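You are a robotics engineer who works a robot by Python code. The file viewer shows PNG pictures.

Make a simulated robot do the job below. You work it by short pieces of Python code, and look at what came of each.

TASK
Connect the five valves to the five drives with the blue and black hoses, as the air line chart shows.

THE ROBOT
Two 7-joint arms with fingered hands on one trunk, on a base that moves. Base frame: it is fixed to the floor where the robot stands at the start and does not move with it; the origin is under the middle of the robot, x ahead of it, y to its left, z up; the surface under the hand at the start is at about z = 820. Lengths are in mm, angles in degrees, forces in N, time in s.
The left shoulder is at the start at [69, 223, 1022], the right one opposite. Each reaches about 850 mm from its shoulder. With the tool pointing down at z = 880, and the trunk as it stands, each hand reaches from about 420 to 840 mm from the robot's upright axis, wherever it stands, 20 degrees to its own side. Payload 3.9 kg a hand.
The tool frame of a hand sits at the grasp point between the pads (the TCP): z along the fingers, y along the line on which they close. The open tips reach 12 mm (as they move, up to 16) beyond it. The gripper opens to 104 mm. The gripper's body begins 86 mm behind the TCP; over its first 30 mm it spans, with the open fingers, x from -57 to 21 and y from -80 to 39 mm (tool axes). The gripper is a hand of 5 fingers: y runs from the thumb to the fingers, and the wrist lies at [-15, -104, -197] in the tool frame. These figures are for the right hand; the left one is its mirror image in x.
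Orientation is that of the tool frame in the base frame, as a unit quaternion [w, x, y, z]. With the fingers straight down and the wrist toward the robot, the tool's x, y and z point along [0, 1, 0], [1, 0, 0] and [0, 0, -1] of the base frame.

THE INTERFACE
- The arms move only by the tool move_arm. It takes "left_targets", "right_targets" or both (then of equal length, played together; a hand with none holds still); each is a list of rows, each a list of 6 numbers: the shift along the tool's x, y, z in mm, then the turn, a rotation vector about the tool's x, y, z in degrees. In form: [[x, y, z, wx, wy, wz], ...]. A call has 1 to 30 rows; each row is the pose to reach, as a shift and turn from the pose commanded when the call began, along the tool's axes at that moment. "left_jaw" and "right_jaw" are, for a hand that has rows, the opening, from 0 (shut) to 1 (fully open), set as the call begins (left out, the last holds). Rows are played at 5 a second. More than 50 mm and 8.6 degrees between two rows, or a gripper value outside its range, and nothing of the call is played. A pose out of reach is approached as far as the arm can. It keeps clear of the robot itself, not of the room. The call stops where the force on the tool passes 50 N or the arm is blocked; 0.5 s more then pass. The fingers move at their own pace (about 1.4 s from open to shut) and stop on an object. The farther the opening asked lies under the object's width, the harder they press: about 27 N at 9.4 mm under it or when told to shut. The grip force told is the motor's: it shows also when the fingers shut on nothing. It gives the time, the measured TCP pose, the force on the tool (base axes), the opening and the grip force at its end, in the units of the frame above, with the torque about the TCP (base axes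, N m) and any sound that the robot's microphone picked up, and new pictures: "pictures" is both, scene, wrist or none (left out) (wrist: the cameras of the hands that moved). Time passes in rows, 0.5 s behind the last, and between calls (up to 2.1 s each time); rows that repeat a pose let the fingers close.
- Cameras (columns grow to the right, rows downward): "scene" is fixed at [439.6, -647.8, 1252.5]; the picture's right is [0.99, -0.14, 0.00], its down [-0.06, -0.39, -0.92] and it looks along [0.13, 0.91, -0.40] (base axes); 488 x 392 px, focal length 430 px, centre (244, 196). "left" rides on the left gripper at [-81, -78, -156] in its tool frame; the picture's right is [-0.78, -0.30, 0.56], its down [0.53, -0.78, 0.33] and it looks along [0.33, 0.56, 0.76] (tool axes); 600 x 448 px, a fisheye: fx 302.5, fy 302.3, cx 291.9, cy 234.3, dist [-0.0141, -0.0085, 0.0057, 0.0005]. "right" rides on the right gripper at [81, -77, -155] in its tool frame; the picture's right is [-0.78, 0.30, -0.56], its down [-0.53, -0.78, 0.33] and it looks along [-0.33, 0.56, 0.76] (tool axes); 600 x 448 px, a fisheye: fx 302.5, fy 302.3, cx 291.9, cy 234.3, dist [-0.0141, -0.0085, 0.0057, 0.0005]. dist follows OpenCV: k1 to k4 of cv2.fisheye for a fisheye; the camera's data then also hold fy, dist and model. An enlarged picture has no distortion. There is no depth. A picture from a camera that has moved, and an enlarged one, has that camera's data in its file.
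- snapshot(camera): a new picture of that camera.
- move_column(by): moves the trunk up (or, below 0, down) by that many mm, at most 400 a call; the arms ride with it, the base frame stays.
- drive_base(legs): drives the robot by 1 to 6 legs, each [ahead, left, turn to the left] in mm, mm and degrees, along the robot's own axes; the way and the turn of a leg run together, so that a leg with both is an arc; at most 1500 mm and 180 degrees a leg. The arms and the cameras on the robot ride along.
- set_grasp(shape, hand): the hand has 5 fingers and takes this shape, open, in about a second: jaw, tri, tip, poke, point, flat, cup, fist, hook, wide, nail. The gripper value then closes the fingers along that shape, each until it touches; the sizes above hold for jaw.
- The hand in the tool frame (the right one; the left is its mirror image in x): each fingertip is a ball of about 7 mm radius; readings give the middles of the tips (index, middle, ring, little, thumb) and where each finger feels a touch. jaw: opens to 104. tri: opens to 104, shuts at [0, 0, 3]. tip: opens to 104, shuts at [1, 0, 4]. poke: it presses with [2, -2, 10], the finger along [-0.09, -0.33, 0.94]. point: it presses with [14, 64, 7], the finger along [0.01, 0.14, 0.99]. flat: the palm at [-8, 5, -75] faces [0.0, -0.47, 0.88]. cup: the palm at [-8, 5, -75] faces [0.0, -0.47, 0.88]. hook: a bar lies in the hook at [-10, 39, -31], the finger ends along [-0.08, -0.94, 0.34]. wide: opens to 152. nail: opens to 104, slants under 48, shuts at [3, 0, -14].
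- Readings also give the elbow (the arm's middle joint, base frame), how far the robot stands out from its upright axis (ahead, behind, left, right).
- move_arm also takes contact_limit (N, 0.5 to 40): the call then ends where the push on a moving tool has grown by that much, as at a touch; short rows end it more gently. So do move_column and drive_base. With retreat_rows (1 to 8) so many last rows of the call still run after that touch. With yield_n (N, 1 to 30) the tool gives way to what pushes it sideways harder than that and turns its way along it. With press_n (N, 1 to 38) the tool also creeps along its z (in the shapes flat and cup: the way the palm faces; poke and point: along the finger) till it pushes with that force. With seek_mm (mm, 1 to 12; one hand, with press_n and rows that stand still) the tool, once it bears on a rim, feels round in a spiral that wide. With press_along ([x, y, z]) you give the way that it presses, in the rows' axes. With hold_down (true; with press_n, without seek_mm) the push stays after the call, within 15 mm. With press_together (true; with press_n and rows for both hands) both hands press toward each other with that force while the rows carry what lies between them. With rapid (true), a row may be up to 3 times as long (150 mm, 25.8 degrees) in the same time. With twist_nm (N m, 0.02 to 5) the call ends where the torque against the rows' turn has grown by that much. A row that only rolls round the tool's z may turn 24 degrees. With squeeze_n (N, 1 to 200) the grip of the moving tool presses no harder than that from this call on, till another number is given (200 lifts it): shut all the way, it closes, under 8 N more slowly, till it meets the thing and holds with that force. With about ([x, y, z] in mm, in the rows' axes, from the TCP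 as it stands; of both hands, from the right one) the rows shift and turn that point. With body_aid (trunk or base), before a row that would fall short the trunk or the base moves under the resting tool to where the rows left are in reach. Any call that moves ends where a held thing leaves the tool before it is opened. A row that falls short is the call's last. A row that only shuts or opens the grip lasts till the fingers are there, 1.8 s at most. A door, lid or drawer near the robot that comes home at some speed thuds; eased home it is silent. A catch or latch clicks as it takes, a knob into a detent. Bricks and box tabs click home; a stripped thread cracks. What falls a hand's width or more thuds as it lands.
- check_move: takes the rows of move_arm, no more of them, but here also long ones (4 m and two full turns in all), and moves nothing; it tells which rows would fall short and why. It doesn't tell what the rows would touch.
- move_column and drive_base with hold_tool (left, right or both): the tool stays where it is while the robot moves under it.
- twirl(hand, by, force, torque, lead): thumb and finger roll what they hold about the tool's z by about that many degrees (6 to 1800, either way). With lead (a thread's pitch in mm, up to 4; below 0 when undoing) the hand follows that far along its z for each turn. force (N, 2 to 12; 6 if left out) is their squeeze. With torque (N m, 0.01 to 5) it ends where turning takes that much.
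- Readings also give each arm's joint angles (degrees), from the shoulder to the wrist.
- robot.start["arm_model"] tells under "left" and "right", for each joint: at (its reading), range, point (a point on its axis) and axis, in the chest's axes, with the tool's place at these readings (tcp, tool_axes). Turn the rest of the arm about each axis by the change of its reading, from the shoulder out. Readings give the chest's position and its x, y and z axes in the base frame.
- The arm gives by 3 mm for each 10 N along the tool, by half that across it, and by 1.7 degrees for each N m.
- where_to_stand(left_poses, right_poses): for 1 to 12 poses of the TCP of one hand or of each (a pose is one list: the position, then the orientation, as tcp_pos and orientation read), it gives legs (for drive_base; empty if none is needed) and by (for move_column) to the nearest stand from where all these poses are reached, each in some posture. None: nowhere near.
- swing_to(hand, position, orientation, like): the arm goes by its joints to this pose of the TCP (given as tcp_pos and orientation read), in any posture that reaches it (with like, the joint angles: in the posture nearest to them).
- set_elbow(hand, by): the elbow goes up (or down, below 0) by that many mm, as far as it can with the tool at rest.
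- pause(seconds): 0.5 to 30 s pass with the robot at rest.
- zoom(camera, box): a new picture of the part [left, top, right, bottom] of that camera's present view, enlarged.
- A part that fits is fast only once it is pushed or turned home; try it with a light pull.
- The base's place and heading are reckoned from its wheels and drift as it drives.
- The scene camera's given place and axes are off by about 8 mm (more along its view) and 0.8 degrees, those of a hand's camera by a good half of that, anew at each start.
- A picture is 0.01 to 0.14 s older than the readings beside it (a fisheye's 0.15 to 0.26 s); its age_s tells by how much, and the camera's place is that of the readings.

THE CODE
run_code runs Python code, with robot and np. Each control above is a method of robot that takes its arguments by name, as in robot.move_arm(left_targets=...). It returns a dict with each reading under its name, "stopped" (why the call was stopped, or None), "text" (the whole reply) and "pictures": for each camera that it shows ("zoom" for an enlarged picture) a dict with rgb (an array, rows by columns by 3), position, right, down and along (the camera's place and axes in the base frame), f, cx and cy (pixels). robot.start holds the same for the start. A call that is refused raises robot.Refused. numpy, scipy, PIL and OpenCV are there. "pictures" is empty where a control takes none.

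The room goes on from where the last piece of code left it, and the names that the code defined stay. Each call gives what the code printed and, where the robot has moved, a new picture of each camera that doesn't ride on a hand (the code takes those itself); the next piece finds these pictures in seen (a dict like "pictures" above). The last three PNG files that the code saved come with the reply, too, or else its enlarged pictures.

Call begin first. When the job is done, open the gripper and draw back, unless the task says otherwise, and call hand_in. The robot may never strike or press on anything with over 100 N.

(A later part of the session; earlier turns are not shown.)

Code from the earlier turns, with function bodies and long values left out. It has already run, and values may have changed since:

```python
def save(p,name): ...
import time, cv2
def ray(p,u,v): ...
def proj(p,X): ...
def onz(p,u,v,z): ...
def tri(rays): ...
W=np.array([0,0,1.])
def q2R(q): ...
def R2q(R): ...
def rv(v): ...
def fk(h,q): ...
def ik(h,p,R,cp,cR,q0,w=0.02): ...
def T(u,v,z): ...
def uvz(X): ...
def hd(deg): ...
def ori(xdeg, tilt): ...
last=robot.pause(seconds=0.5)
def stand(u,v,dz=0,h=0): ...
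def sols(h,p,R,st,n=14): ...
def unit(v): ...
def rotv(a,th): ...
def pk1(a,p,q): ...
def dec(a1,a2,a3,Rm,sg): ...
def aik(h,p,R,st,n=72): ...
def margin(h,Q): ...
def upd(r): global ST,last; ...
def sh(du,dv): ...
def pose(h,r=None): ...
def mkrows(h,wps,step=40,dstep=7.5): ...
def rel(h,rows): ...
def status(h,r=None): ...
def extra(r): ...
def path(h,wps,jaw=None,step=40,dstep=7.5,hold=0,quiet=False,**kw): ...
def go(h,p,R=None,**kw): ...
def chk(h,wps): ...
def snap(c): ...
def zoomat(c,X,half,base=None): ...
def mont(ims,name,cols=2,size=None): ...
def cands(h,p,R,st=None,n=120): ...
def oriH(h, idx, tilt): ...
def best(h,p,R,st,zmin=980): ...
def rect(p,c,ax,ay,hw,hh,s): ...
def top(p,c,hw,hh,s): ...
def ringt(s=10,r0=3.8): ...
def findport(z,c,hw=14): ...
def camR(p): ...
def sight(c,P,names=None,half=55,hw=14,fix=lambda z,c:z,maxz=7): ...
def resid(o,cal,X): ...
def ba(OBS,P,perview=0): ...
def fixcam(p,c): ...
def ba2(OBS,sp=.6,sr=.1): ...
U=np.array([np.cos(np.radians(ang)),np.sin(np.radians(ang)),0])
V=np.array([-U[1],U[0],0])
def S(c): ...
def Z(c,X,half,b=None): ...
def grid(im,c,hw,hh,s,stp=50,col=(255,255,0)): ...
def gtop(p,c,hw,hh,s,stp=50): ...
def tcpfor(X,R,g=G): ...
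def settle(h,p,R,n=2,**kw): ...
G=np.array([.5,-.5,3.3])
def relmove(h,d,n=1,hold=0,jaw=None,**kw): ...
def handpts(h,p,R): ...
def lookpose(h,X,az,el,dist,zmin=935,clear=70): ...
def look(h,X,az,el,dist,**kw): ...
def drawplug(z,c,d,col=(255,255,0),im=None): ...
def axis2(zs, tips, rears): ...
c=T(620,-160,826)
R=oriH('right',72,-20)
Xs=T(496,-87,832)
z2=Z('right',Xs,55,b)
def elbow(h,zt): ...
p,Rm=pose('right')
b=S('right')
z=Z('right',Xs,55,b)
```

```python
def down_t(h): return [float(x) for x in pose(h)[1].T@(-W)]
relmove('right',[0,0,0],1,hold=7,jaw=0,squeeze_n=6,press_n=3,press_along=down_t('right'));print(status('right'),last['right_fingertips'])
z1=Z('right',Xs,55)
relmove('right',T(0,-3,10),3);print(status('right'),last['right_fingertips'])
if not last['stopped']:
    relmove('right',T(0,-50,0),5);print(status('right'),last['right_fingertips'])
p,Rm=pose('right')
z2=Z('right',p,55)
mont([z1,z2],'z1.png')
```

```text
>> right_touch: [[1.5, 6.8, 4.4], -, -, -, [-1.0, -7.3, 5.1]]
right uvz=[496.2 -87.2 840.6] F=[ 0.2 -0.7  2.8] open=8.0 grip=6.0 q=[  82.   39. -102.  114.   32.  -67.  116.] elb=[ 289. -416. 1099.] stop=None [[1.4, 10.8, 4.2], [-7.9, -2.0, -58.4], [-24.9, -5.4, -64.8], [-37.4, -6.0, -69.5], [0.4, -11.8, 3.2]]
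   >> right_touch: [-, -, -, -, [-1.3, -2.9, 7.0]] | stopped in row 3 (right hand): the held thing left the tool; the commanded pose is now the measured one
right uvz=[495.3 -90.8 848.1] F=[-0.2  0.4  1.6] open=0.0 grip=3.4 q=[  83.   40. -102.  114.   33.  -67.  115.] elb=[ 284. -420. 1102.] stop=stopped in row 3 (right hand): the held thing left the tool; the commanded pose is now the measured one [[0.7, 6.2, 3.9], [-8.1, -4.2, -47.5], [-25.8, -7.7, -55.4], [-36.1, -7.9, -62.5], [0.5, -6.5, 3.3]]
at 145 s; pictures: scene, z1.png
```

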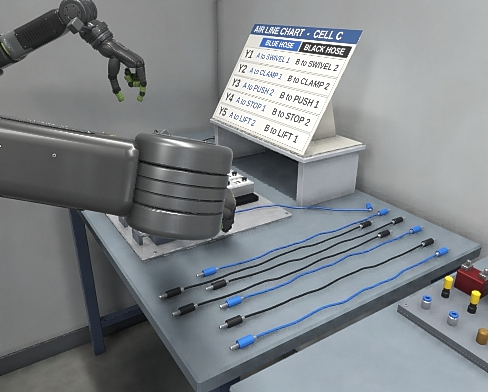

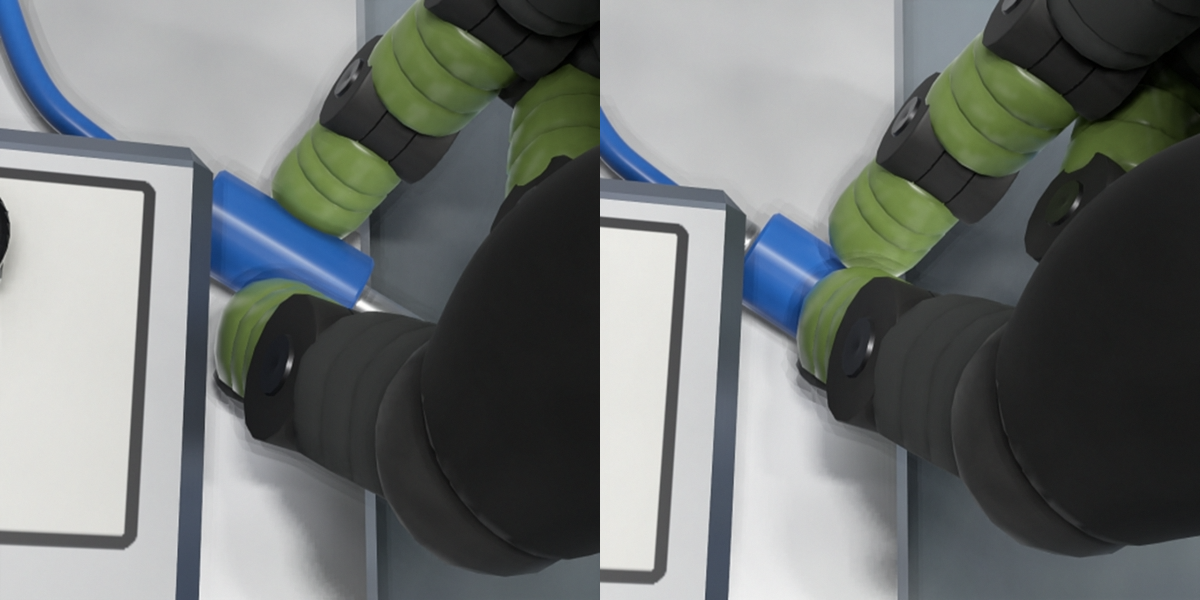

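```python
relmove('right',T(0,0,4),1,hold=3,jaw=.2)
go('right',tcpfor(T(496,-87,843),R,G),R,step=5)
go('right',tcpfor(T(496,-87,828),R,G),R,step=1.5,contact_limit=2);print(status('right'))
relmove('right',[0,0,0.3],1,hold=6,jaw=0,squeeze_n=3);print(status('right'))
relmove('right',T(-8,-40,0),10);print(status('right'))
relmove('right',T(0,0,25),2,jaw=.2)
p,Rm=pose('right')
b=S('right');z2=Z('right',T(490,-115,827),70,b)
mont([b,gtop(z2,T(490,-115,827),40,40,7,10)],'z1.png')
```

```text
>> right_touch: [-, -, -, -, [-6.2, -20.6, 10.8]] | stopped in row 5 (right hand): the force on the tool changed by as much as was asked; the commanded pose now lies on the row's line, as far along as the tool got
right uvz=[495.2 -89.1 840.6] F=[ 0.4 -0.1  0.8] open=21.7 grip=0.1 q=[  82.   40. -101.  114.   32.  -67.  116.] elb=[ 287. -414. 1094.] stop=stopped in row 5 (right hand): the force on the tool changed by as much as was asked; the commanded pose now lies on the row's line, as far along as the tool got
   >> right_touch: [[1.8, 5.3, 5.6], -, -, -, [-1.9, -7.9, 3.5]]
right uvz=[495.1 -89.2 840.8] F=[ 0.4 -0.5  0.9] open=6.9 grip=2.5 q=[  82.   40. -101.  114.   32.  -67.  116.] elb=[ 287. -414. 1094.] stop=None
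   >> right_touch: [[0.5, 1.7, 7.9], -, -, -, [-1.2, -2.0, 7.7]] | stopped in row 10 (right hand): the held thing left the tool; the commanded pose is now the measured one
right uvz=[ 487.8 -128.5  841.1] F=[0.5 0.3 1.1] open=0.1 grip=3.1 q=[  81.   47. -101.  117.   31.  -64.  113.] elb=[ 260. -448. 1100.] stop=stopped in row 10 (right hand): the held thing left the tool; the commanded pose is now the measured one
at 154 s; pictures: scene, z1.png
```

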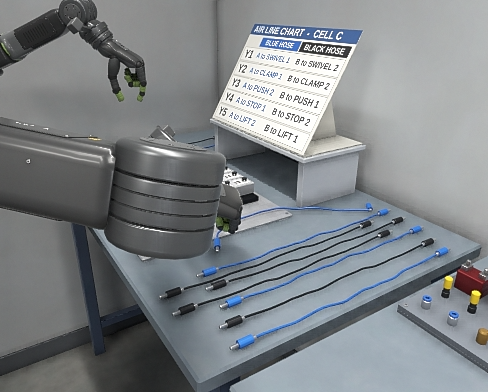

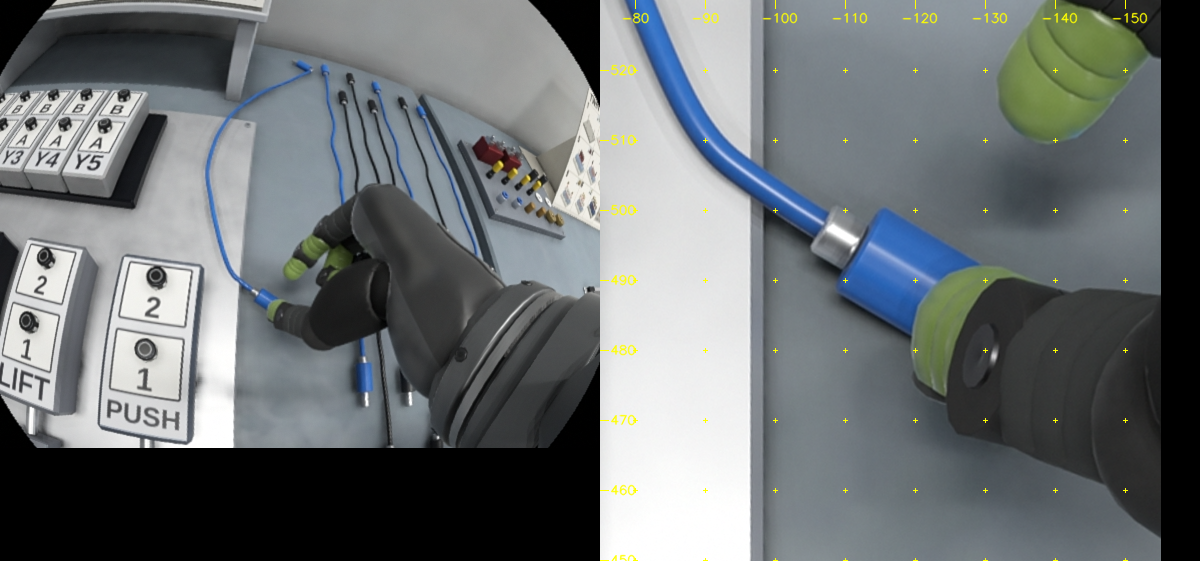

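```python
go('right',T(500,-110,960),oriH('right',90,0));print(status('right'))
p,Rm=pose('right')
look('left',p,90,8,260,zmin=930)
ims=[]
def side(c='left',h='right',hw=55,hh=45,zc=-20):
    p,Rm=pose(h);X=p+Rm@[0,0,zc];z=Z(c,X,85)
    im=rect(z,X,Rm[:,1],Rm[:,2],hw,hh,5)
    for y in range(-50,51,10):
        for zz in range(-60,21,10): cv2.drawMarker(im,(int((y+hw)*5),int((zz-zc+hh)*5)),(255,255,0) if (y or zz) else (255,0,0),cv2.MARKER_CROSS,5,1)
    for i in(0,4):
        f=last[h+'_fingertips'][i];cv2.circle(im,(int((f[1]+hw)*5),int((f[2]-zc+hh)*5)),35,(255,0,0),1)
    return im
relmove('right',[0,0,0],1,hold=4,jaw=.11);ims.append(side());print(last['right_opening'],last['right_fingertips'])
upd(robot.set_grasp(shape='nail',hand='right'))
for j in(.4,.23,.11):
    relmove('right',[0,0,0],1,hold=6,jaw=j);ims.append(side());print(last['right_opening'],last['right_fingertips'])
mont(ims,'z1.png')
```

```text
right uvz=[ 499.6 -107.8  962.7] F=[ 0.1 -0.9  0. ] open=17.0 grip=0.1 q=[102.  38. -99. 113.  58. -76.  81.] elb=[ 293. -410. 1190.] stop=None
left uvz=[621.5   6.  963.7] F=[0.2 0.5 0.6] open=32.2 grip=0.1 q=[ 67.  24. -55.  75.  98. -54. -98.] elb=[ 308.  342. 1029.] stop=None
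11.1 [[0.5, 12.8, 4.4], [-9.5, -4.0, -47.1], [-24.7, -7.0, -56.4], [-36.8, -8.6, -62.1], [-0.3, -12.4, 3.0]]
41.8 [[0.5, 28.1, -14.5], [-9.5, -4.0, -47.1], [-25.3, -6.7, -55.0], [-36.8, -8.6, -62.1], [1.3, -29.2, -14.4]]
23.6 [[2.5, 19.3, -13.8], [-9.5, -4.0, -47.1], [-25.4, -7.4, -56.5], [-36.1, -8.9, -62.0], [2.1, -19.7, -15.4]]
12.5 [[3.8, 13.8, -14.5], [-8.6, -2.5, -47.0], [-25.0, -6.5, -55.0], [-35.4, -8.3, -61.0], [3.0, -14.3, -15.9]]
at 170 s; pictures: scene, z1.png
```

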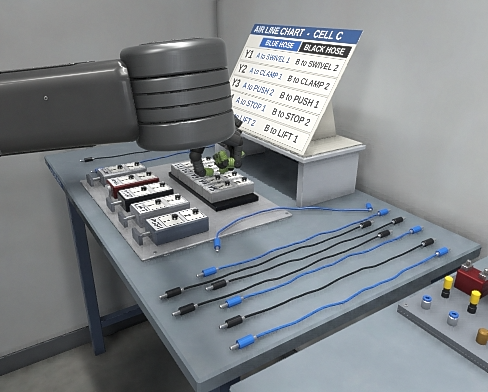

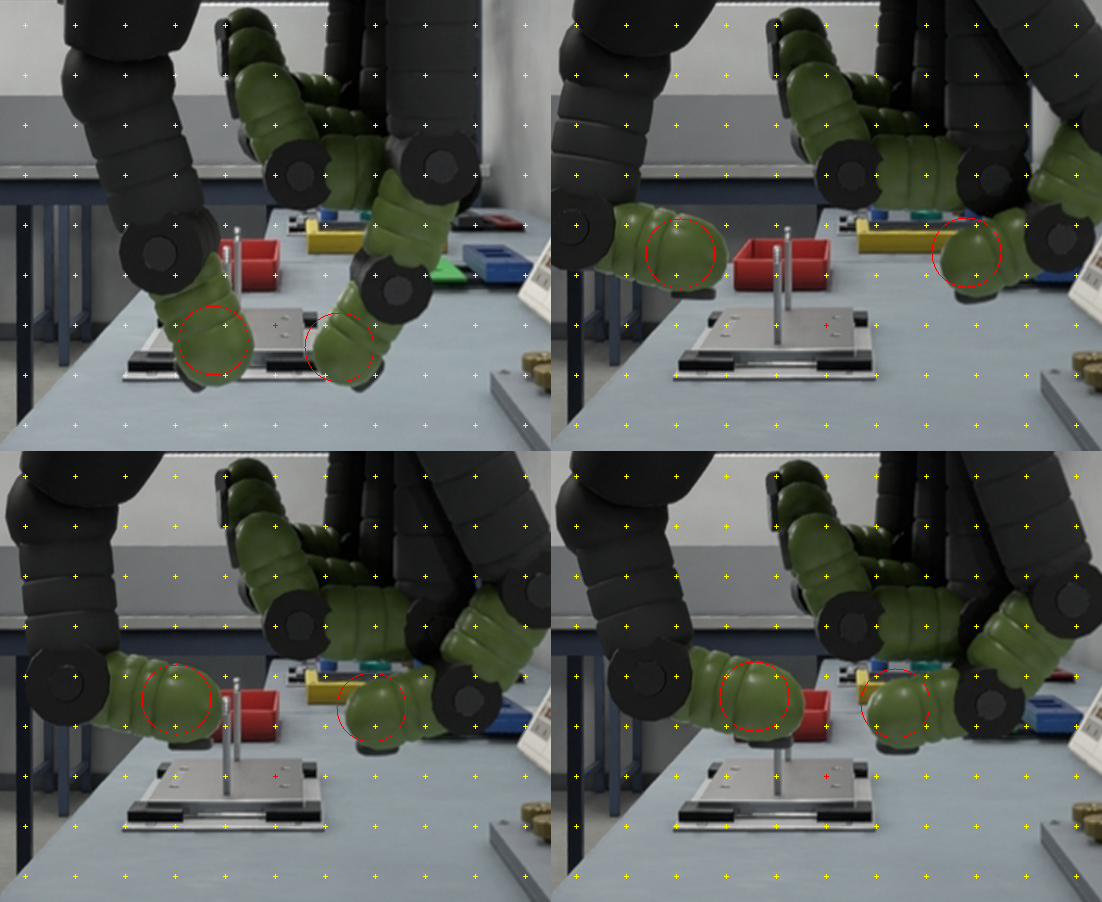

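```python
from scipy.optimize import minimize
from scipy.ndimage import map_coordinates
def contour(z,c,d):
    vd=unit(c-z['position']);e1=unit(np.cross(d,vd));e2=np.cross(d,e1);pts=[];nr=[];wt=[]
    sg=np.sign(d@vd)
    for a,b,r,n,w in[(-11,11,6.5,12,1),(13.5,23.5,3,6,.6),(-17,-13,3.5,2,.5)]:
        s=np.linspace(a,b,n)[:,None]
        for k in(1,-1): pts.append(c+s*d+k*r*e1);nr.append(np.tile(k*e1,(n,1)));wt.append(np.full(n,w))
    e2=e2*np.sign(e2@vd)  # away from camera
    for s,r,ths,w in[(12,6.2,[-65,-50,-35,35,50,65],1),(-12,6.2,[-65,-50,-38,38,50,65],1),(24.4,2.7,[-45,-15,15,45],.8)]:
        th=np.radians(ths)[:,None];side=-1 if s*sg>0 else 1
        if s*sg<0 and abs(s)==12: side=-1
        if s*sg>0: side=-1
        if s>20 and sg<0: side=-1
        if s*sg>0: sd=-1 if False else 1
        # silhouette half of the end circle: the half that lies outward along the projected axis
        ax=unit(d-(d@vd)*vd)*np.sign(s);h=np.sign(e2@ax) or 1
        pts.append(c+s*d+r*(np.sin(th)*e1+h*np.cos(th)*e2));nr.append(np.tile(ax,(len(th),1)));wt.append(np.full(len(th),w))
    return np.vstack(pts),np.vstack(nr),np.concatenate(wt)
def prep(z,sig):
    key='g%.1f'%sig
    if key not in z: z[key]=cv2.GaussianBlur(np.sqrt(z['rgb'].astype(np.float32)+4),(0,0),sig)
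    return z[key]
def escore(z,c,d,e,sig):
    pts,nr,w=contour(z,c,d);g=prep(z,sig);m=proj(z,np.vstack([pts+e*nr,pts-e*nr])).astype(np.float32)
    v=cv2.remap(g,m[None,:,0],m[None,:,1],cv2.INTER_LINEAR,borderMode=cv2.BORDER_REPLICATE)[0];n=len(pts)
    df=np.linalg.norm(v[:n]-v[n:],axis=1);return float((w*np.tanh(df/4)).sum()/w.sum())
def fitlying(z,u,v,th,zz=826.5,rng_=5,rth=12):
    f=lambda x,e,s:-escore(z,T(x[0],x[1],zz),hd(x[2]),e,s)
    cs=[(u+a,v+b,th+t) for a in np.arange(-rng_,rng_+.1,1.25) for b in np.arange(-rng_,rng_+.1,1.25) for t in np.arange(-rth,rth+.1,6)]
    sc=np.array([f(x,1.0,3) for x in cs]);bst=None
    for i in sc.argsort()[:4]:
        x=np.array(cs[i])
        for e,s in((.8,2.),(.35,1.)):
            r=minimize(f,x,args=(e,s),method='Nelder-Mead',options=dict(initial_simplex=x+np.vstack([np.zeros(3),np.diag([.7,.7,3])]),xatol=.05,fatol=1e-4));x=r.x
        if bst is None or r.fun<bst.fun:bst=r
    return bst.x,-bst.fun
go('left',T(480,300,1050),oriH('left',-120,0))
R=oriH('right',70,0);go('right',T(510,-160,900),R,jaw=.23);print(status('right'))
z=Z('right',T(487,-122,826),55);t0=time.time()
x,s=fitlying(z,487.5,-122.5,238);print(x,s,time.time()-t0)
mont([drawplug(z,T(x[0],x[1],826.5),hd(x[2]))],'z1.png')
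```

```text
right uvz=[ 510.1 -162.1  900.2] F=[ 0.7  0.5 -0.5] open=23.0 grip=0.0 q=[  95.   39. -102.  111.   50.  -82.   98.] elb=[ 292. -414. 1156.] stop=None
[ 490.8  -122.7   240.04] 0.555949833659717 0.5752344131469727
at 175 s; pictures: scene, z1.png
```

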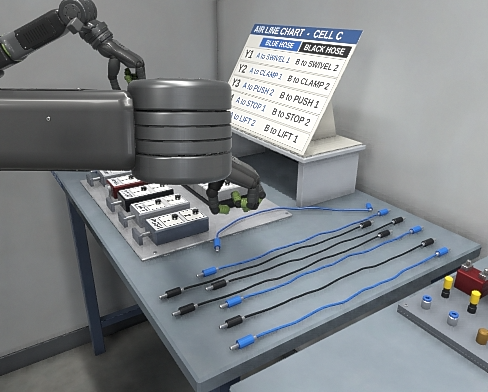

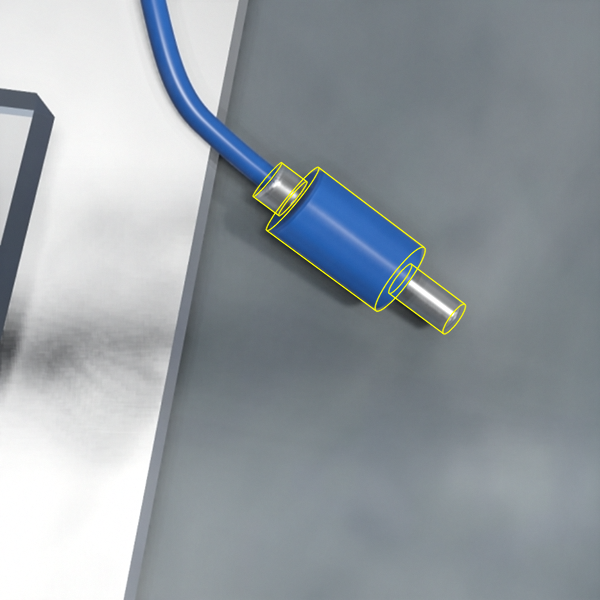

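```python
GN=np.array([2.5,0,-14.5])
R=oriH('right',68,0)
Xg=T(x[0],x[1],829)+5*hd(x[2])
settle('right',tcpfor(Xg,R,GN)+[0,0,17],R,step=15)
z=Z('right',Xg,55);x,s=fitlying(z,*x,rng_=3.75,rth=6);print(x,s)
Xg=T(x[0],x[1],829)+5*hd(x[2])
go('right',tcpfor(Xg,R,GN)+[0,0,5],R,step=6)
go('right',tcpfor(Xg,R,GN)+[0,0,-4],R,step=1.5,contact_limit=2.5);print(status('right'),last['right_fingertips'])
z0=Z('right',Xg,55)
relmove('right',[0,0,0],1,hold=7,jaw=0,squeeze_n=5,press_n=3);print(status('right'),last['right_fingertips'])
z1=Z('right',Xg,55)
relmove('right',T(0,0,12),2);print(status('right'),last['right_fingertips'])
z2=Z('right',Xg+[0,0,12],55)
mont([z0,z1,z2],'z1.png',3,500)
```

```text
[ 488.18 -122.85  238.47] 0.5597705686472604
   >> stopped in row 6 (right hand): the force on the tool changed by as much as was asked; the commanded pose now lies on the row's line, as far along as the tool got
right uvz=[ 486.8 -127.9  813.6] F=[0.9 0.7 0.8] open=23.4 grip=0.1 q=[  86.   32. -107.  108.   40.  -83.  110.] elb=[ 314. -381. 1106.] stop=stopped in row 6 (right hand): the force on the tool changed by as much as was asked; the commanded pose now lies on the row's line, as far along as the tool got [[2.1, 18.8, -13.9], [-8.6, -2.5, -47.0], [-25.0, -6.5, -55.0], [-35.4, -8.3, -61.0], [1.9, -20.3, -15.1]]
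   >> right_touch: [[4.9, 6.7, -11.9], -, -, -, [1.9, -7.7, -15.2]]
right uvz=[ 485.2 -129.2  813. ] F=[-0.2 -0.9  3. ] open=7.7 grip=4.6 q=[  85.   32. -107.  109.   40.  -83.  110.] elb=[ 311. -381. 1108.] stop=None [[4.5, 10.4, -13.9], [-8.2, -2.4, -56.6], [-24.9, -6.4, -64.6], [-36.6, -5.6, -69.0], [3.2, -13.2, -14.6]]
   >> right_touch: [[4.3, 5.4, -14.0], -, -, -, [3.3, -7.7, -14.5]]
right uvz=[ 486.9 -130.   824.6] F=[-0.6  0.5 -0.2] open=7.6 grip=5.1 q=[  86.   33. -106.  110.   41.  -84.  110.] elb=[ 310. -385. 1112.] stop=None [[4.0, 10.0, -13.4], [-8.2, -2.4, -56.6], [-24.6, -5.6, -64.2], [-36.6, -5.6, -69.0], [3.2, -13.2, -14.6]]
at 185 s; pictures: scene, z1.png
```

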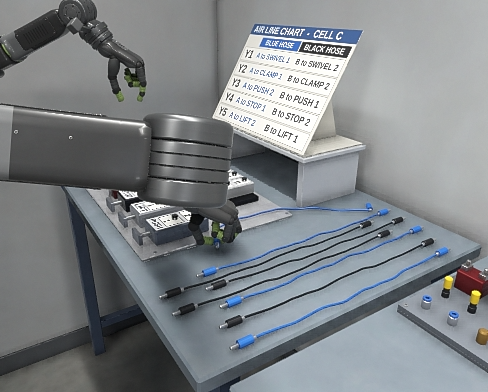

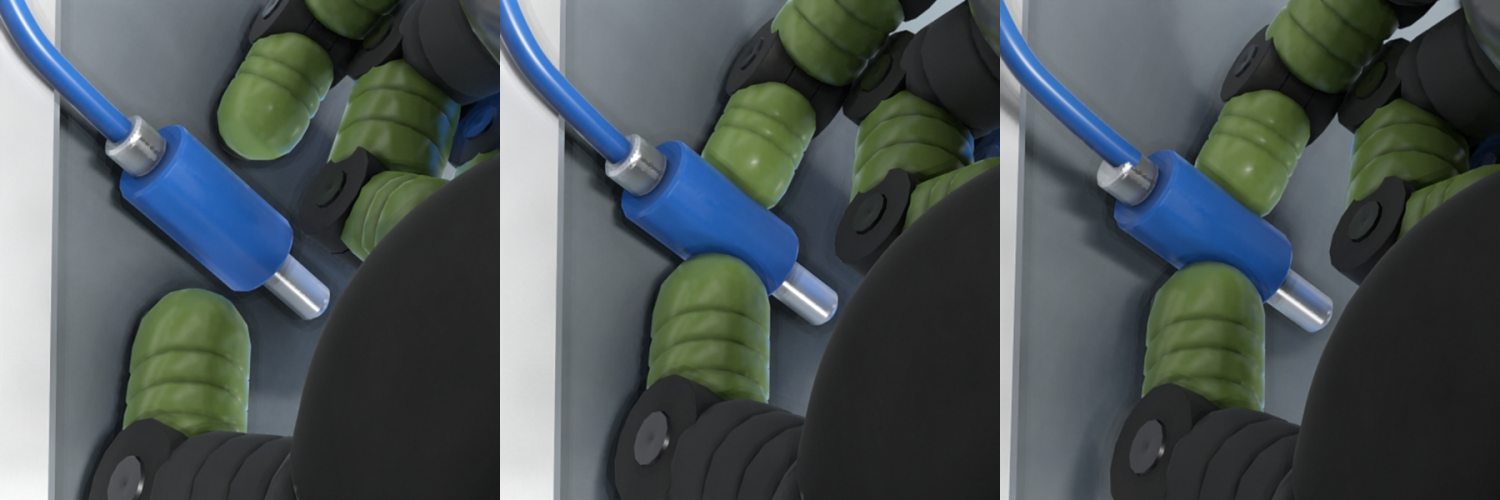

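```python
def fit3(zs,c,d,sp=(3,3,3),sa=15,B=np.eye(3),n=500,shifts=None,seed=0):
    rg=np.random.default_rng(seed);d=unit(d);e1=unit(np.cross(d,[.31,.52,.8]));e2=np.cross(d,e1);sp=np.array(sp,float)
    def un(x): return c+B@x[:3],unit(d+np.radians(x[3])*e1+np.radians(x[4])*e2)
    sg=np.r_[sp,sa,sa]
    def f(x,e,s):
        cc,dd=un(x);return -np.mean([escore(z,cc,dd,e,s) for z in zs])+.004*((x/sg)**2).sum()
    cs=np.vstack([np.zeros(5),rg.normal(size=(n,5))*sg*.7]);sc=np.array([f(x,1.2,3.) for x in cs]);bst=None
    for i in sc.argsort()[:4]:
        x=cs[i]
        for e,s in((.8,2.),(.35,1.)):
            r=minimize(f,x,args=(e,s),method='Nelder-Mead',options=dict(initial_simplex=x+np.vstack([np.zeros(5),np.diag([.7,.7,.7,3,3])]),xatol=.05,fatol=1e-4));x=r.x
        if bst is None or r.fun<bst.fun:bst=r
    return (*un(bst.x),-bst.fun)
def inhand(h,ct,dt,sp=(4,.4,2),sa=12):
    p,Rm=pose(h);z=Z(h,p+Rm@ct,50)
    c,d,s=fit3([z],p+Rm@ct,Rm@dt,sp,sa,Rm)
    return Rm.T@(c-p),Rm.T@d,s,drawplug(z,c,d)
ims=[]
ct,dt=np.array([7,-1.3,-12.]),np.array([-1.,0,0])
c_,d_,s,im=inhand('right',ct,dt);print(c_,d_,s);ims.append(im)
upd(robot.pause(seconds=10));print(status('right'))
c_,d_,s,im=inhand('right',ct,dt);print(c_,d_,s);ims.append(im)
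relmove('right',[0,0,0],1,hold=6,jaw=0,squeeze_n=14);print(status('right'),last['right_fingertips'])
upd(robot.pause(seconds=5));print(status('right'))
c_,d_,s,im=inhand('right',ct,dt);print(c_,d_,s);ims.append(im)
mont(ims,'z1.png',3,500)
```

```text
[  5.94  -1.47 -10.35] [-1.   -0.05  0.05] 0.6380138390927175
right uvz=[ 487.  -130.   824.4] F=[-0.   0.  -0.1] open=7.5 grip=5.0 q=[  86.   33. -106.  110.   40.  -84.  110.] elb=[ 310. -386. 1113.] stop=None
[  6.53  -1.7  -10.79] [-0.99 -0.12  0.04] 0.6024926214730854
   >> right_touch: [[3.6, 4.3, -14.1], -, -, -, [3.6, -7.8, -14.9]]
right uvz=[ 487.  -130.   824.4] F=[-0.2 -0.   0.1] open=5.5 grip=14.1 q=[  86.   33. -106.  110.   40.  -84.  110.] elb=[ 310. -386. 1113.] stop=None [[3.3, 8.1, -13.4], [-7.2, -1.9, -58.7], [-25.2, -4.6, -64.9], [-36.7, -6.4, -70.0], [2.5, -12.8, -15.3]]
right uvz=[ 487.  -130.   824.4] F=[ 0.   0.1 -0.1] open=5.7 grip=13.4 q=[  86.   33. -106.  110.   40.  -84.  110.] elb=[ 310. -386. 1113.] stop=None
[  6.04  -1.72 -10.05] [-0.99 -0.12 -0.04] 0.5565801921845804
at 201 s; pictures: scene, z1.png
```

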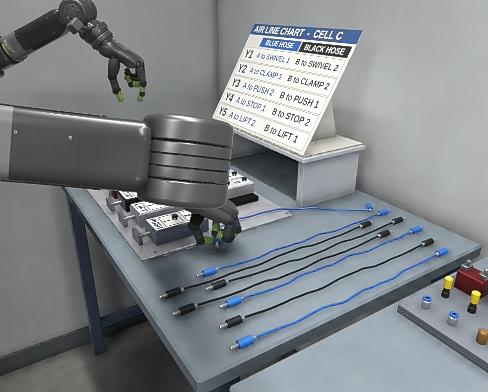

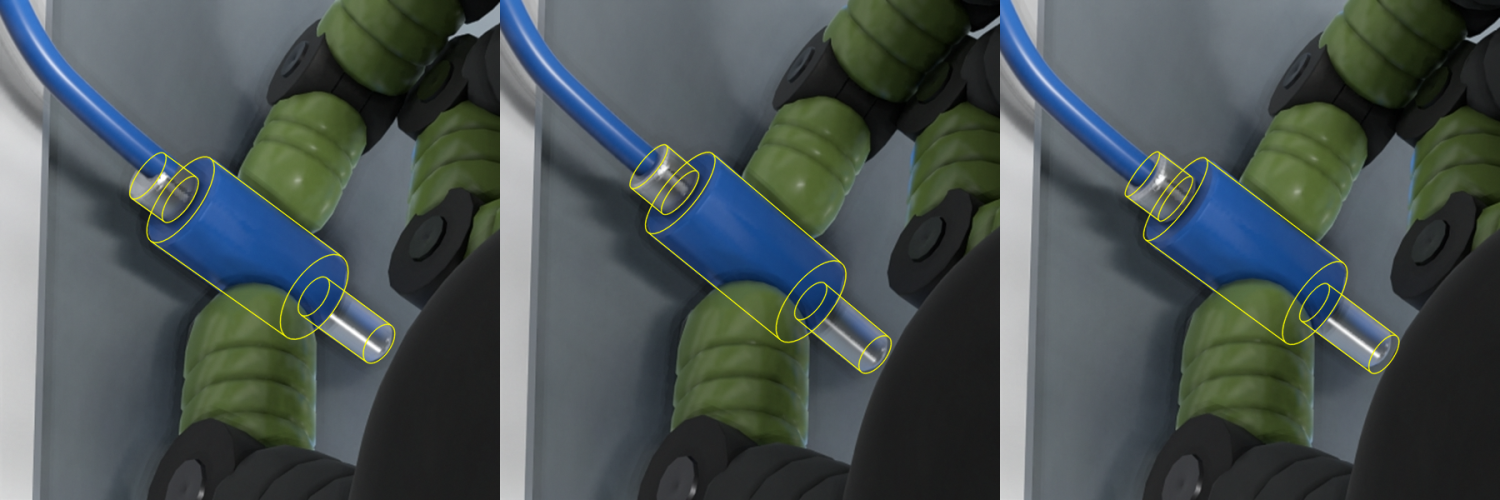

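```python
def oriP(h,zh,up=90):
    # picker with index side up, fingers pointing to heading zh
    return oriH(h,zh,-up)
print(uvz(oriP('right',90).T),uvz(oriP('left',-90).T))
for du,dv in [(0,0),(60,0),(120,0),(120,60)]:
    st=sh(du,dv);print('stand',du,dv);print('          ',' '.join('%3d'%x for x in range(0,360,30)))
    for n,h,p in [('pk520,0','right',T(520,0,1000)),('pk560,60','right',T(560,60,1000)),('pk600,-40','right',T(600,-40,1000))]:
        print('%10s'%n,' '.join('%3d'%best(h,p,oriP(h,x),st,1000) for x in range(0,360,30)))
    for n,h,p in [('rc520,0','left',T(520,0,1015)),('rc560,60','left',T(560,60,1015)),('Y5B','left',T(660,45,900)),('Y1B','left',T(660,229,900)),('PUSH1','left',T(437,-39,890)),('CL1','left',T(437,313,890)),('STOP1','left',T(437,137,890)),
                  ('far1','right',T(885,-200,815)),('far8','right',T(850,-380,815)),('near2','right',T(430,-200,815)),('near8','right',T(400,-380,815))]:
        print('%10s'%n,' '.join('%3d'%best(h,p,oriH(h,x,0),st) for x in range(0,360,30)))
```

```text
[[ 0.  0.  1.]
 [ 1. -0.  0.]
 [ 0.  1. -0.]] [[ 0.  0. -1.]
 [ 1. -0.  0.]
 [-0. -1. -0.]]
stand 0 0
             0  30  60  90 120 150 180 210 240 270 300 330
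   pk520,0  -1   6  23  40  21  -1  -1  -1  -1  -1  -1  -1
  pk560,60  -1  14  21  48  20  -1  -1  -1  -1  -1  -1  -1
 pk600,-40   5  20  25  44  24  -1  -1  -1  -1  -1  -1  -1
   rc520,0   8  -1  -1  -1   8  29  45  50  45  39  28  17
  rc560,60  13  -1  -1  -1  -1  21  41  53  51  43  32  21
       Y5B  -1  -1  -1  -1  -1  -1  -1  36  40  36  27   8
       Y1B  18  -1  -1  -1  -1  -1  -1  38  60  55  41  33
     PUSH1   5  -1   8  16  29  40  47  37  32  32  22  13
       CL1  15   2   3  15  22  30  40  40  27  19  18  19
     STOP1   7  -1  14  20  29  38  42  29  20  17  22  20
      far1  -1  -1  -1  -1  -1  -1  -1  -1  -1  -1  -1  -1
      far8  -1  -1  -1  -1  -1  -1  -1  -1  -1  -1  -1  -1
     near2   6  19  21  19  24  34  46  42  31  25  13  -1
     near8  18  22  19  23  32  45  44  31  25  15   5   4
stand 60 0
             0  30  60  90 120 150 180 210 240 270 300 330
   pk520,0  -1   2  16  28  23  17  -1  -1  -1  -1  -1  -1
  pk560,60  -1   5  21  33  23  22  -1  -1  -1  -1  -1  -1
 pk600,-40   3  11  23  45  21  -1  -1  -1  -1  -1  -1  -1
   rc520,0  10   3   3   8  19  35  49  39  32  33  28  17
  rc560,60  14   6  -1   3  14  29  45  45  36  35  31  23
       Y5B   6  -1  -1  -1  -1  -1  38  47  48  43  33  21
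       Y1B  21  11  -1  -1  -1  -1  35  55  60  51  38  26
     PUSH1  -1  10  14  24  35  45  35  25  21  24  19  10
       CL1  10  -1   8  17  25  32  39  28  16   8   6  11
     STOP1   1   9  19  25  33  40  28  16   8   5  10  10
      far1  -1  -1  -1  -1  -1  -1  -1  -1  -1  -1  -1  -1
      far8  -1  -1  -1  -1  -1  -1  -1  -1  -1  -1  -1  -1
     near2  -1  12  10   8  12  22  33  43  35  26  20   7
     near8  14  11   9  13  23  34  45  36  26  20   5  -1
stand 120 0
             0  30  60  90 120 150 180 210 240 270 300 330
   pk520,0  -1  -1   7  16  25  12   4  -1  -1  -1  -1  -1
  pk560,60  -1  -1  18  26  28  15  -1  -1  -1  -1  -1  -1
 pk600,-40  -1   2  17  32  21  21  -1  -1  -1  -1  -1  -1
   rc520,0  10   2  12  15  24  37  37  26  20  22  26  20
  rc560,60  15   4   7  11  20  33  43  31  23  23  29  23
       Y5B  14   5  -1  -1  11  32  49  55  46  43  32  23
       Y1B  19  12   2   3  11  25  41  57  44  38  36  26
     PUSH1   4  13  19  28  38  35  23  14  11  16  16   2
       CL1   3   0  14  16  24  34  27  17   6  -1  -1  -1
     STOP1   3  18  23  28  34  26  15   4  -1  -1   0   1
      far1  -1  -1  -1  -1  -1  -1  -1  -1  -1  -1  -1  -1
      far8  -1  -1  13  -1  -1  -1  -1  -1  -1  -1  -1  -1
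     near2   4   5   1  -1   2  11  21  30  36  27  23  17
     near8   9   2   0   6  15  26  34  35  26  22  11  -1
stand 120 60
             0  30  60  90 120 150 180 210 240 270 300 330
   pk520,0  -1  -1   3  16  19   8   1  -1  -1  -1  -1  -1
  pk560,60  -1   0  12  24  23  15  -1  -1  -1  -1  -1  -1
 pk600,-40   0   5  15  33  14  16  -1  -1  -1  -1  -1  -1
   rc520,0   5   1   6  14  26  40  42  31  27  30  19  12
  rc560,60  12   3   7  10  21  36  46  34  28  29  27  18
       Y5B   6  -1  -1  -1  -1  28  41  46  45  37  25  16
       Y1B  18  12   0   4  13  27  44  55  43  38  34  25
     PUSH1   0   4   9  19  28  37  30  22  20  17   8   2
       CL1  -1   9  19  24  28  30  21  11   0  -1  -1   1
     STOP1   5  20  24  33  36  27  16   5  -1   0   7   2
      far1  -1  -1  -1  -1  -1  -1  -1  -1  -1  -1  -1  -1
      far8  -1  -1  -1  -1  -1  -1  -1  -1  -1  -1  -1  -1
     near2  -1   5  -1  -1   5  15  25  33  36  27  23  10
     near8  12   6   7  14  25  36  35  29  22  16   8   4
at 201 s; pictures: none, as the robot has not moved
```

```python
R=oriH('right',70,0)
path('right',[(T(470,-150,900),R),(T(440,-150,1050),R)],step=18);print(status('right'))
ims=[snap('scene')]
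if not last['stopped']:
    path('right',[(T(430,-150,1170),R)],step=15);print(status('right'))
b=S('right')
mont([ims[0],snap('scene'),b,gtop(b,T(650,-200,826),200,280,.8)],'z1.png')
```

```text
>> right_touch: [[3.9, 4.5, -14.0], -, -, -, [2.6, -8.5, -15.0]]
right uvz=[ 439.6 -148.9 1049.8] F=[ 0.6 -0.5 -0.2] open=5.7 grip=13.3 q=[110.  42. -90. 123.  70. -99.  98.] elb=[ 275. -425. 1228.] stop=None
   >> right_touch: [[3.6, 3.9, -13.8], -, -, -, [3.6, -7.9, -15.4]]
right uvz=[ 428.9 -150.5 1170. ] F=[-0.5  0.   1.1] open=5.7 grip=14.1 q=[ 128.   40.  -89.  113.   87. -102.   90.] elb=[ 244. -414. 1306.] stop=None
at 208 s; pictures: scene, z1.png
```

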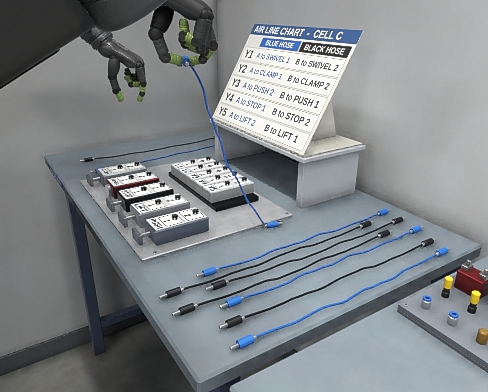

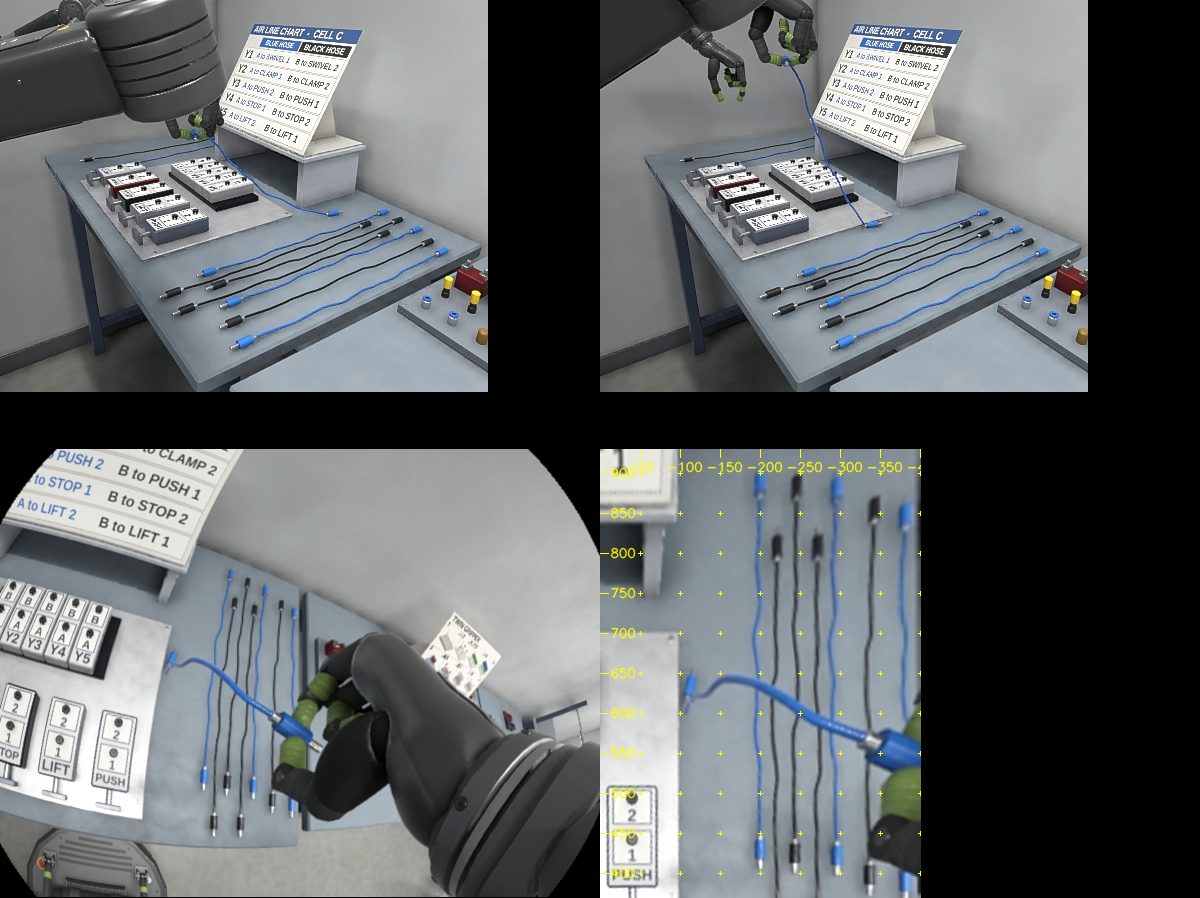

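```python
path('right',[(T(440,-225,1190),R),(T(440,-230,1212),R)],step=12);print(status('right'))
b=S('right');im0=gtop(b,T(560,-150,826),120,150,1.5)
path('right',[(T(480,-130,1100),oriH('right',85,-30)),(T(520,0,1000),oriP('right',90))],step=25,dstep=6);print(status('right'))
p,Rm=pose('right')
go('left',T(500,110,1070),oriH('left',200,0));print(status('left'))
upd(robot.set_grasp(shape='tri',hand='left'));relmove('left',[0,0,0],1,hold=4,jaw=.28)
bl=S('left');b=S('right')
mont([im0,bl,b,Z('left',p,70,bl)],'z1.png')
```

```text
>> right_touch: [[4.0, 3.8, -13.6], -, -, -, [4.0, -8.0, -15.8]]
right uvz=[ 439.  -230.8 1211. ] F=[-0.4 -0.2  0.1] open=6.2 grip=13.3 q=[ 131.   49.  -88.  108.   87. -104.   74.] elb=[ 207. -459. 1294.] stop=None
   >> right_touch: [[4.6, 4.3, -14.1], -, -, -, [3.9, -7.9, -14.5]]
right uvz=[ 523.3    1.5 1000.8] F=[-0.3  0.3 -0.3] open=6.1 grip=14.1 q=[ 52.  42. -65. 103.  38.  -2. 112.] elb=[ 222. -430.  986.] stop=None
   >> right_touch: [[5.3, 4.1, -13.9], -, -, -, [4.0, -8.5, -15.5]]
left uvz=[ 501.7  109.7 1065.4] F=[-0.   0.4 -0.3] open=32.2 grip=0.1 q=[ 84.  37. -55.  92.  94. -84. -16.] elb=[ 297.  403. 1119.] stop=None
   >> right_touch: [[6.0, 3.5, -14.2], -, -, -, [4.4, -8.0, -14.0]]
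at 221 s; pictures: scene, z1.png
```

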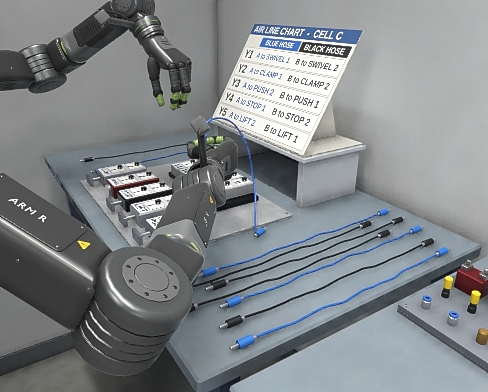

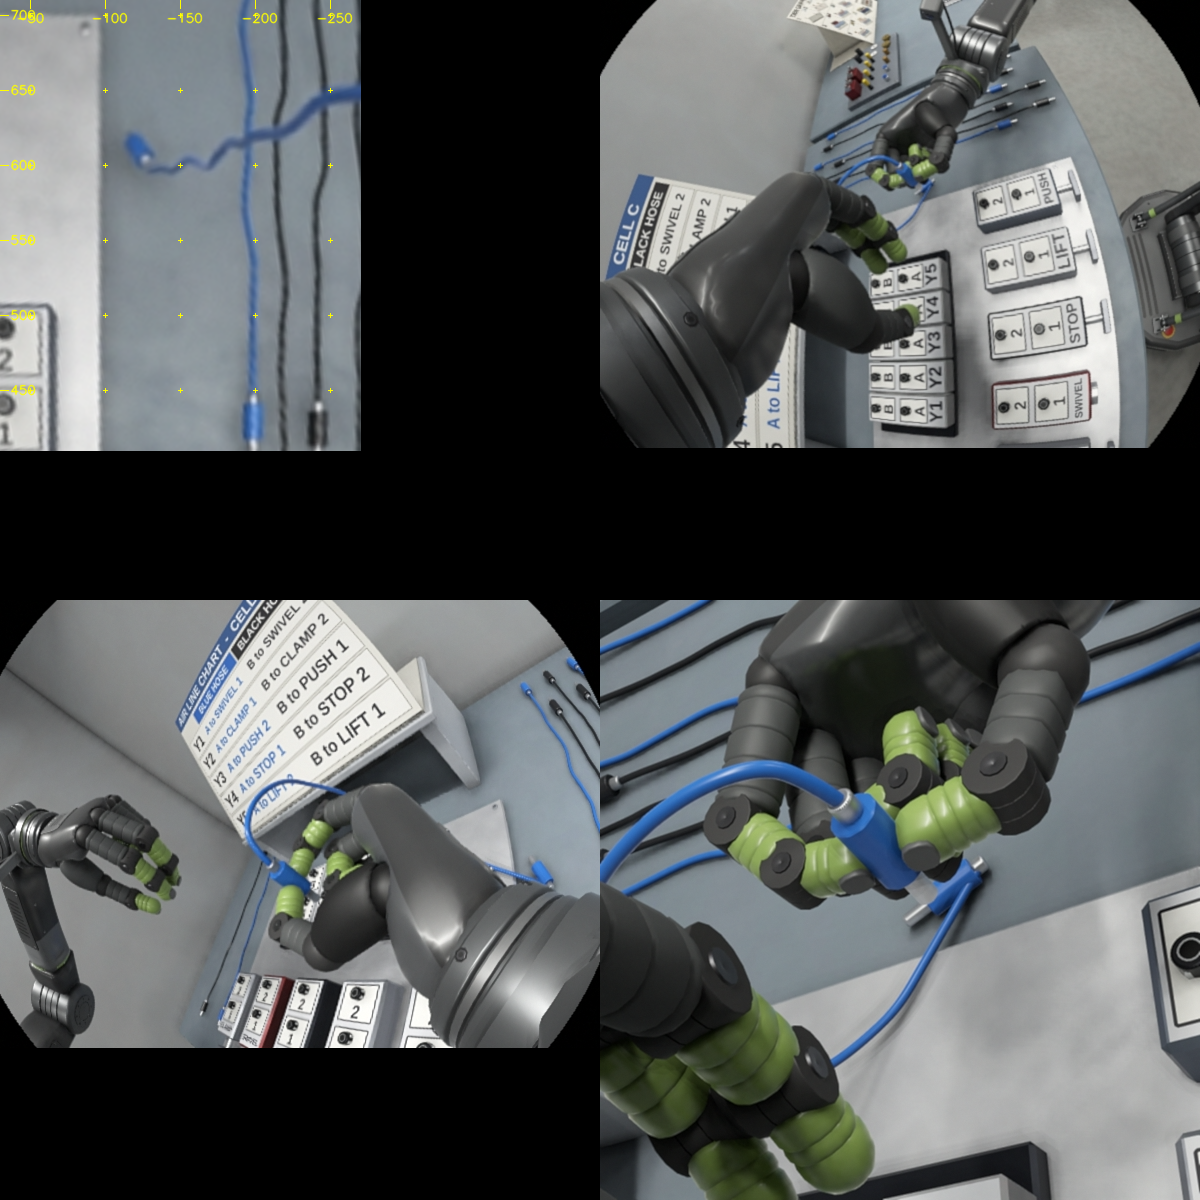

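```python
print(elbow('right',1090));print(status('right'))
p,Rm=pose('right');c0=p+Rm@[6,-1.7,-10.3];d0=Rm@[-1,0,0]
zr=Z('right',c0,50);zl=Z('left',c0,50)
cr,dr,s=fit3([zr],c0,d0,(3,.5,1),12,Rm);print('own',Rm.T@(cr-p),Rm.T@dr,s,uvz(cr))
cl,dl,s=fit3([zl],cr,dr,(3,3,3),8);print('left',uvz(cl),uvz(dl),s)
cj,dj,s=fit3([zl,zr],cr,dr,(2,2,2),8);print('joint',uvz(cj),uvz(dj),s)
ims=[drawplug(zr,cr,dr),drawplug(zl,cl,dl)]
RL=oriH('left',190,0)
go('left',cr+[0,0,80],RL,step=25);print(status('left'),last['left_fingertips'])
zl2=Z('left',cr,50);cl2,dl2,s=fit3([zl2],cr,dr,(3,3,3),8);print('left2',uvz(cl2),uvz(dl2),s)
ims+=[drawplug(zl2,cl2,dl2),Z('right',cr+[0,0,30],110)]
mont(ims,'z1.png',2,500)
```

```text
987.0
right uvz=[524.4  -1.7 999.8] F=[ 0.1 -0.  -0.2] open=6.2 grip=14.3 q=[ 51.  42. -64. 103.  38.  -2. 112.] elb=[ 226. -430.  987.] stop=None
own [  8.31  -1.52 -10.49] [-0.98 -0.15 -0.08] 0.6257488276098493 [ 522.82  -12.12 1008.15]
left [ 521.64  -14.98 1008.57] [-0.04  0.13 -0.99] 0.5739957899453166
joint [ 521.38  -14.61 1009.28] [-0.03  0.1  -0.99] 0.5671143350278565
   >> right_touch: [[6.6, 4.3, -14.4], -, -, -, [4.1, -8.4, -16.3]]
left uvz=[ 520.6  -14.4 1092.5] F=[ 0.4 -0.3  0.2] open=28.7 grip=0.1 q=[ 90.  16. -58.  75.  93. -86. -22.] elb=[ 345.  296. 1144.] stop=None [[-8.2, 21.6, 3.9], [8.7, 20.6, 3.9], [25.4, -6.9, -56.2], [36.0, -8.2, -61.0], [0.6, -23.3, 2.9]]
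left2 [ 518.81  -14.37 1008.2 ] [-0.13 -0.04 -0.99] 0.35486624208436757
at 223 s; pictures: scene, z1.png
```

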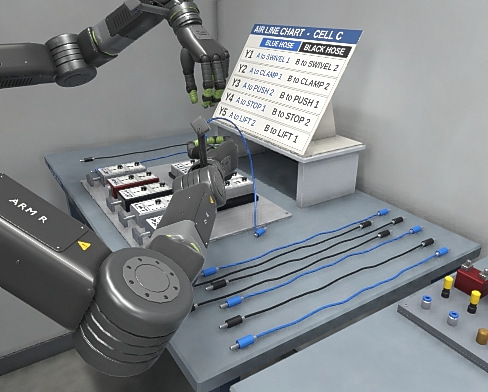

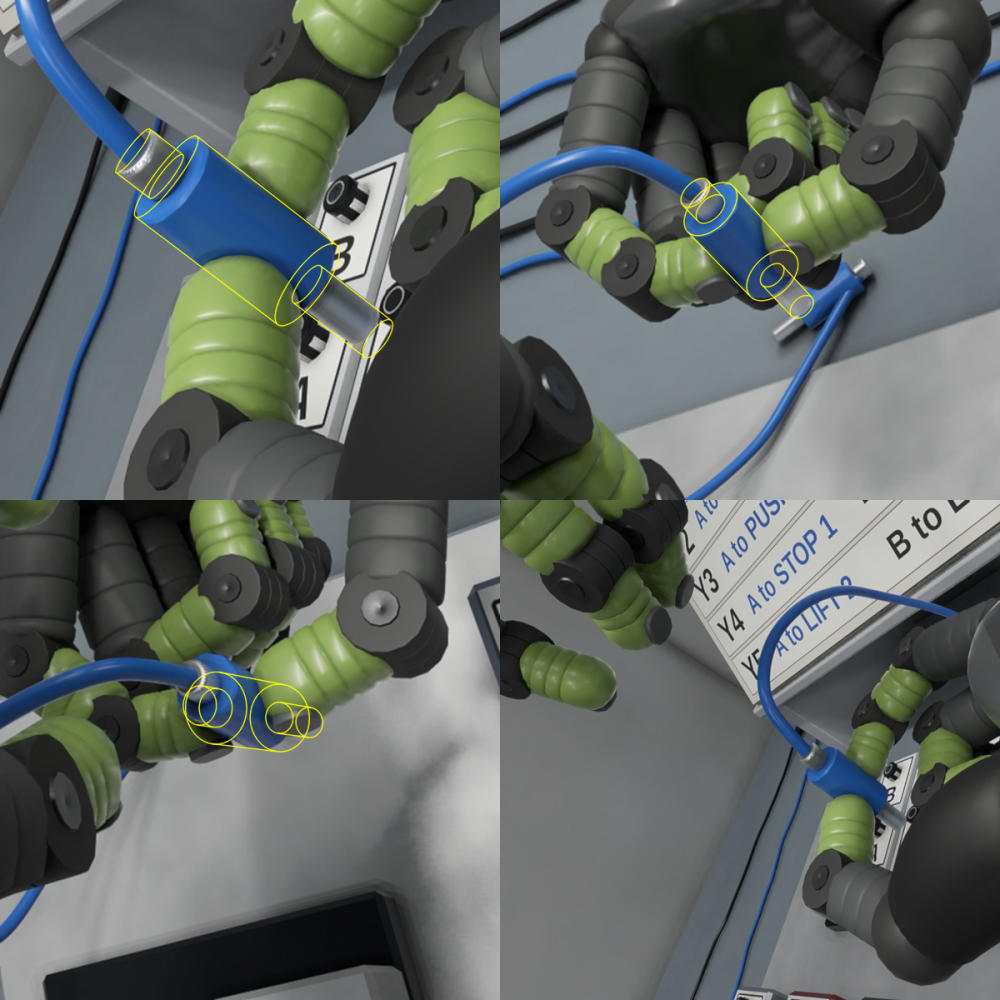

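```python
BT=np.stack([U,V,W],1)
t0=time.time()
cl2,dl2,s=fit3([zl2],cj+T(0,-2,0),dj,(3.5,3.5,1),8,BT,n=2500);print('left2',uvz(cl2),uvz(dl2),s,time.time()-t0)
zr=Z('right',c0,50)
cr,dr,s=fit3([zr],cr,dl2,(2,1,1),4,Rm);print('own',Rm.T@(cr-p),Rm.T@dr,s,uvz(cr),uvz(dr))
mont([drawplug(zl2,cl2,dl2),drawplug(zr,cr,dr)],'z1.png',2)
```

```text
left2 [ 520.89  -16.89 1009.99] [ 0.06  0.05 -1.  ] 0.5513795481559927 1.7303423881530762
own [  8.27  -1.01 -10.8 ] [-1.   -0.06  0.06] 0.6001300861564084 [ 523.34  -12.42 1008.11] [-0.06  0.05 -1.  ]
at 223 s; pictures: z1.png
```

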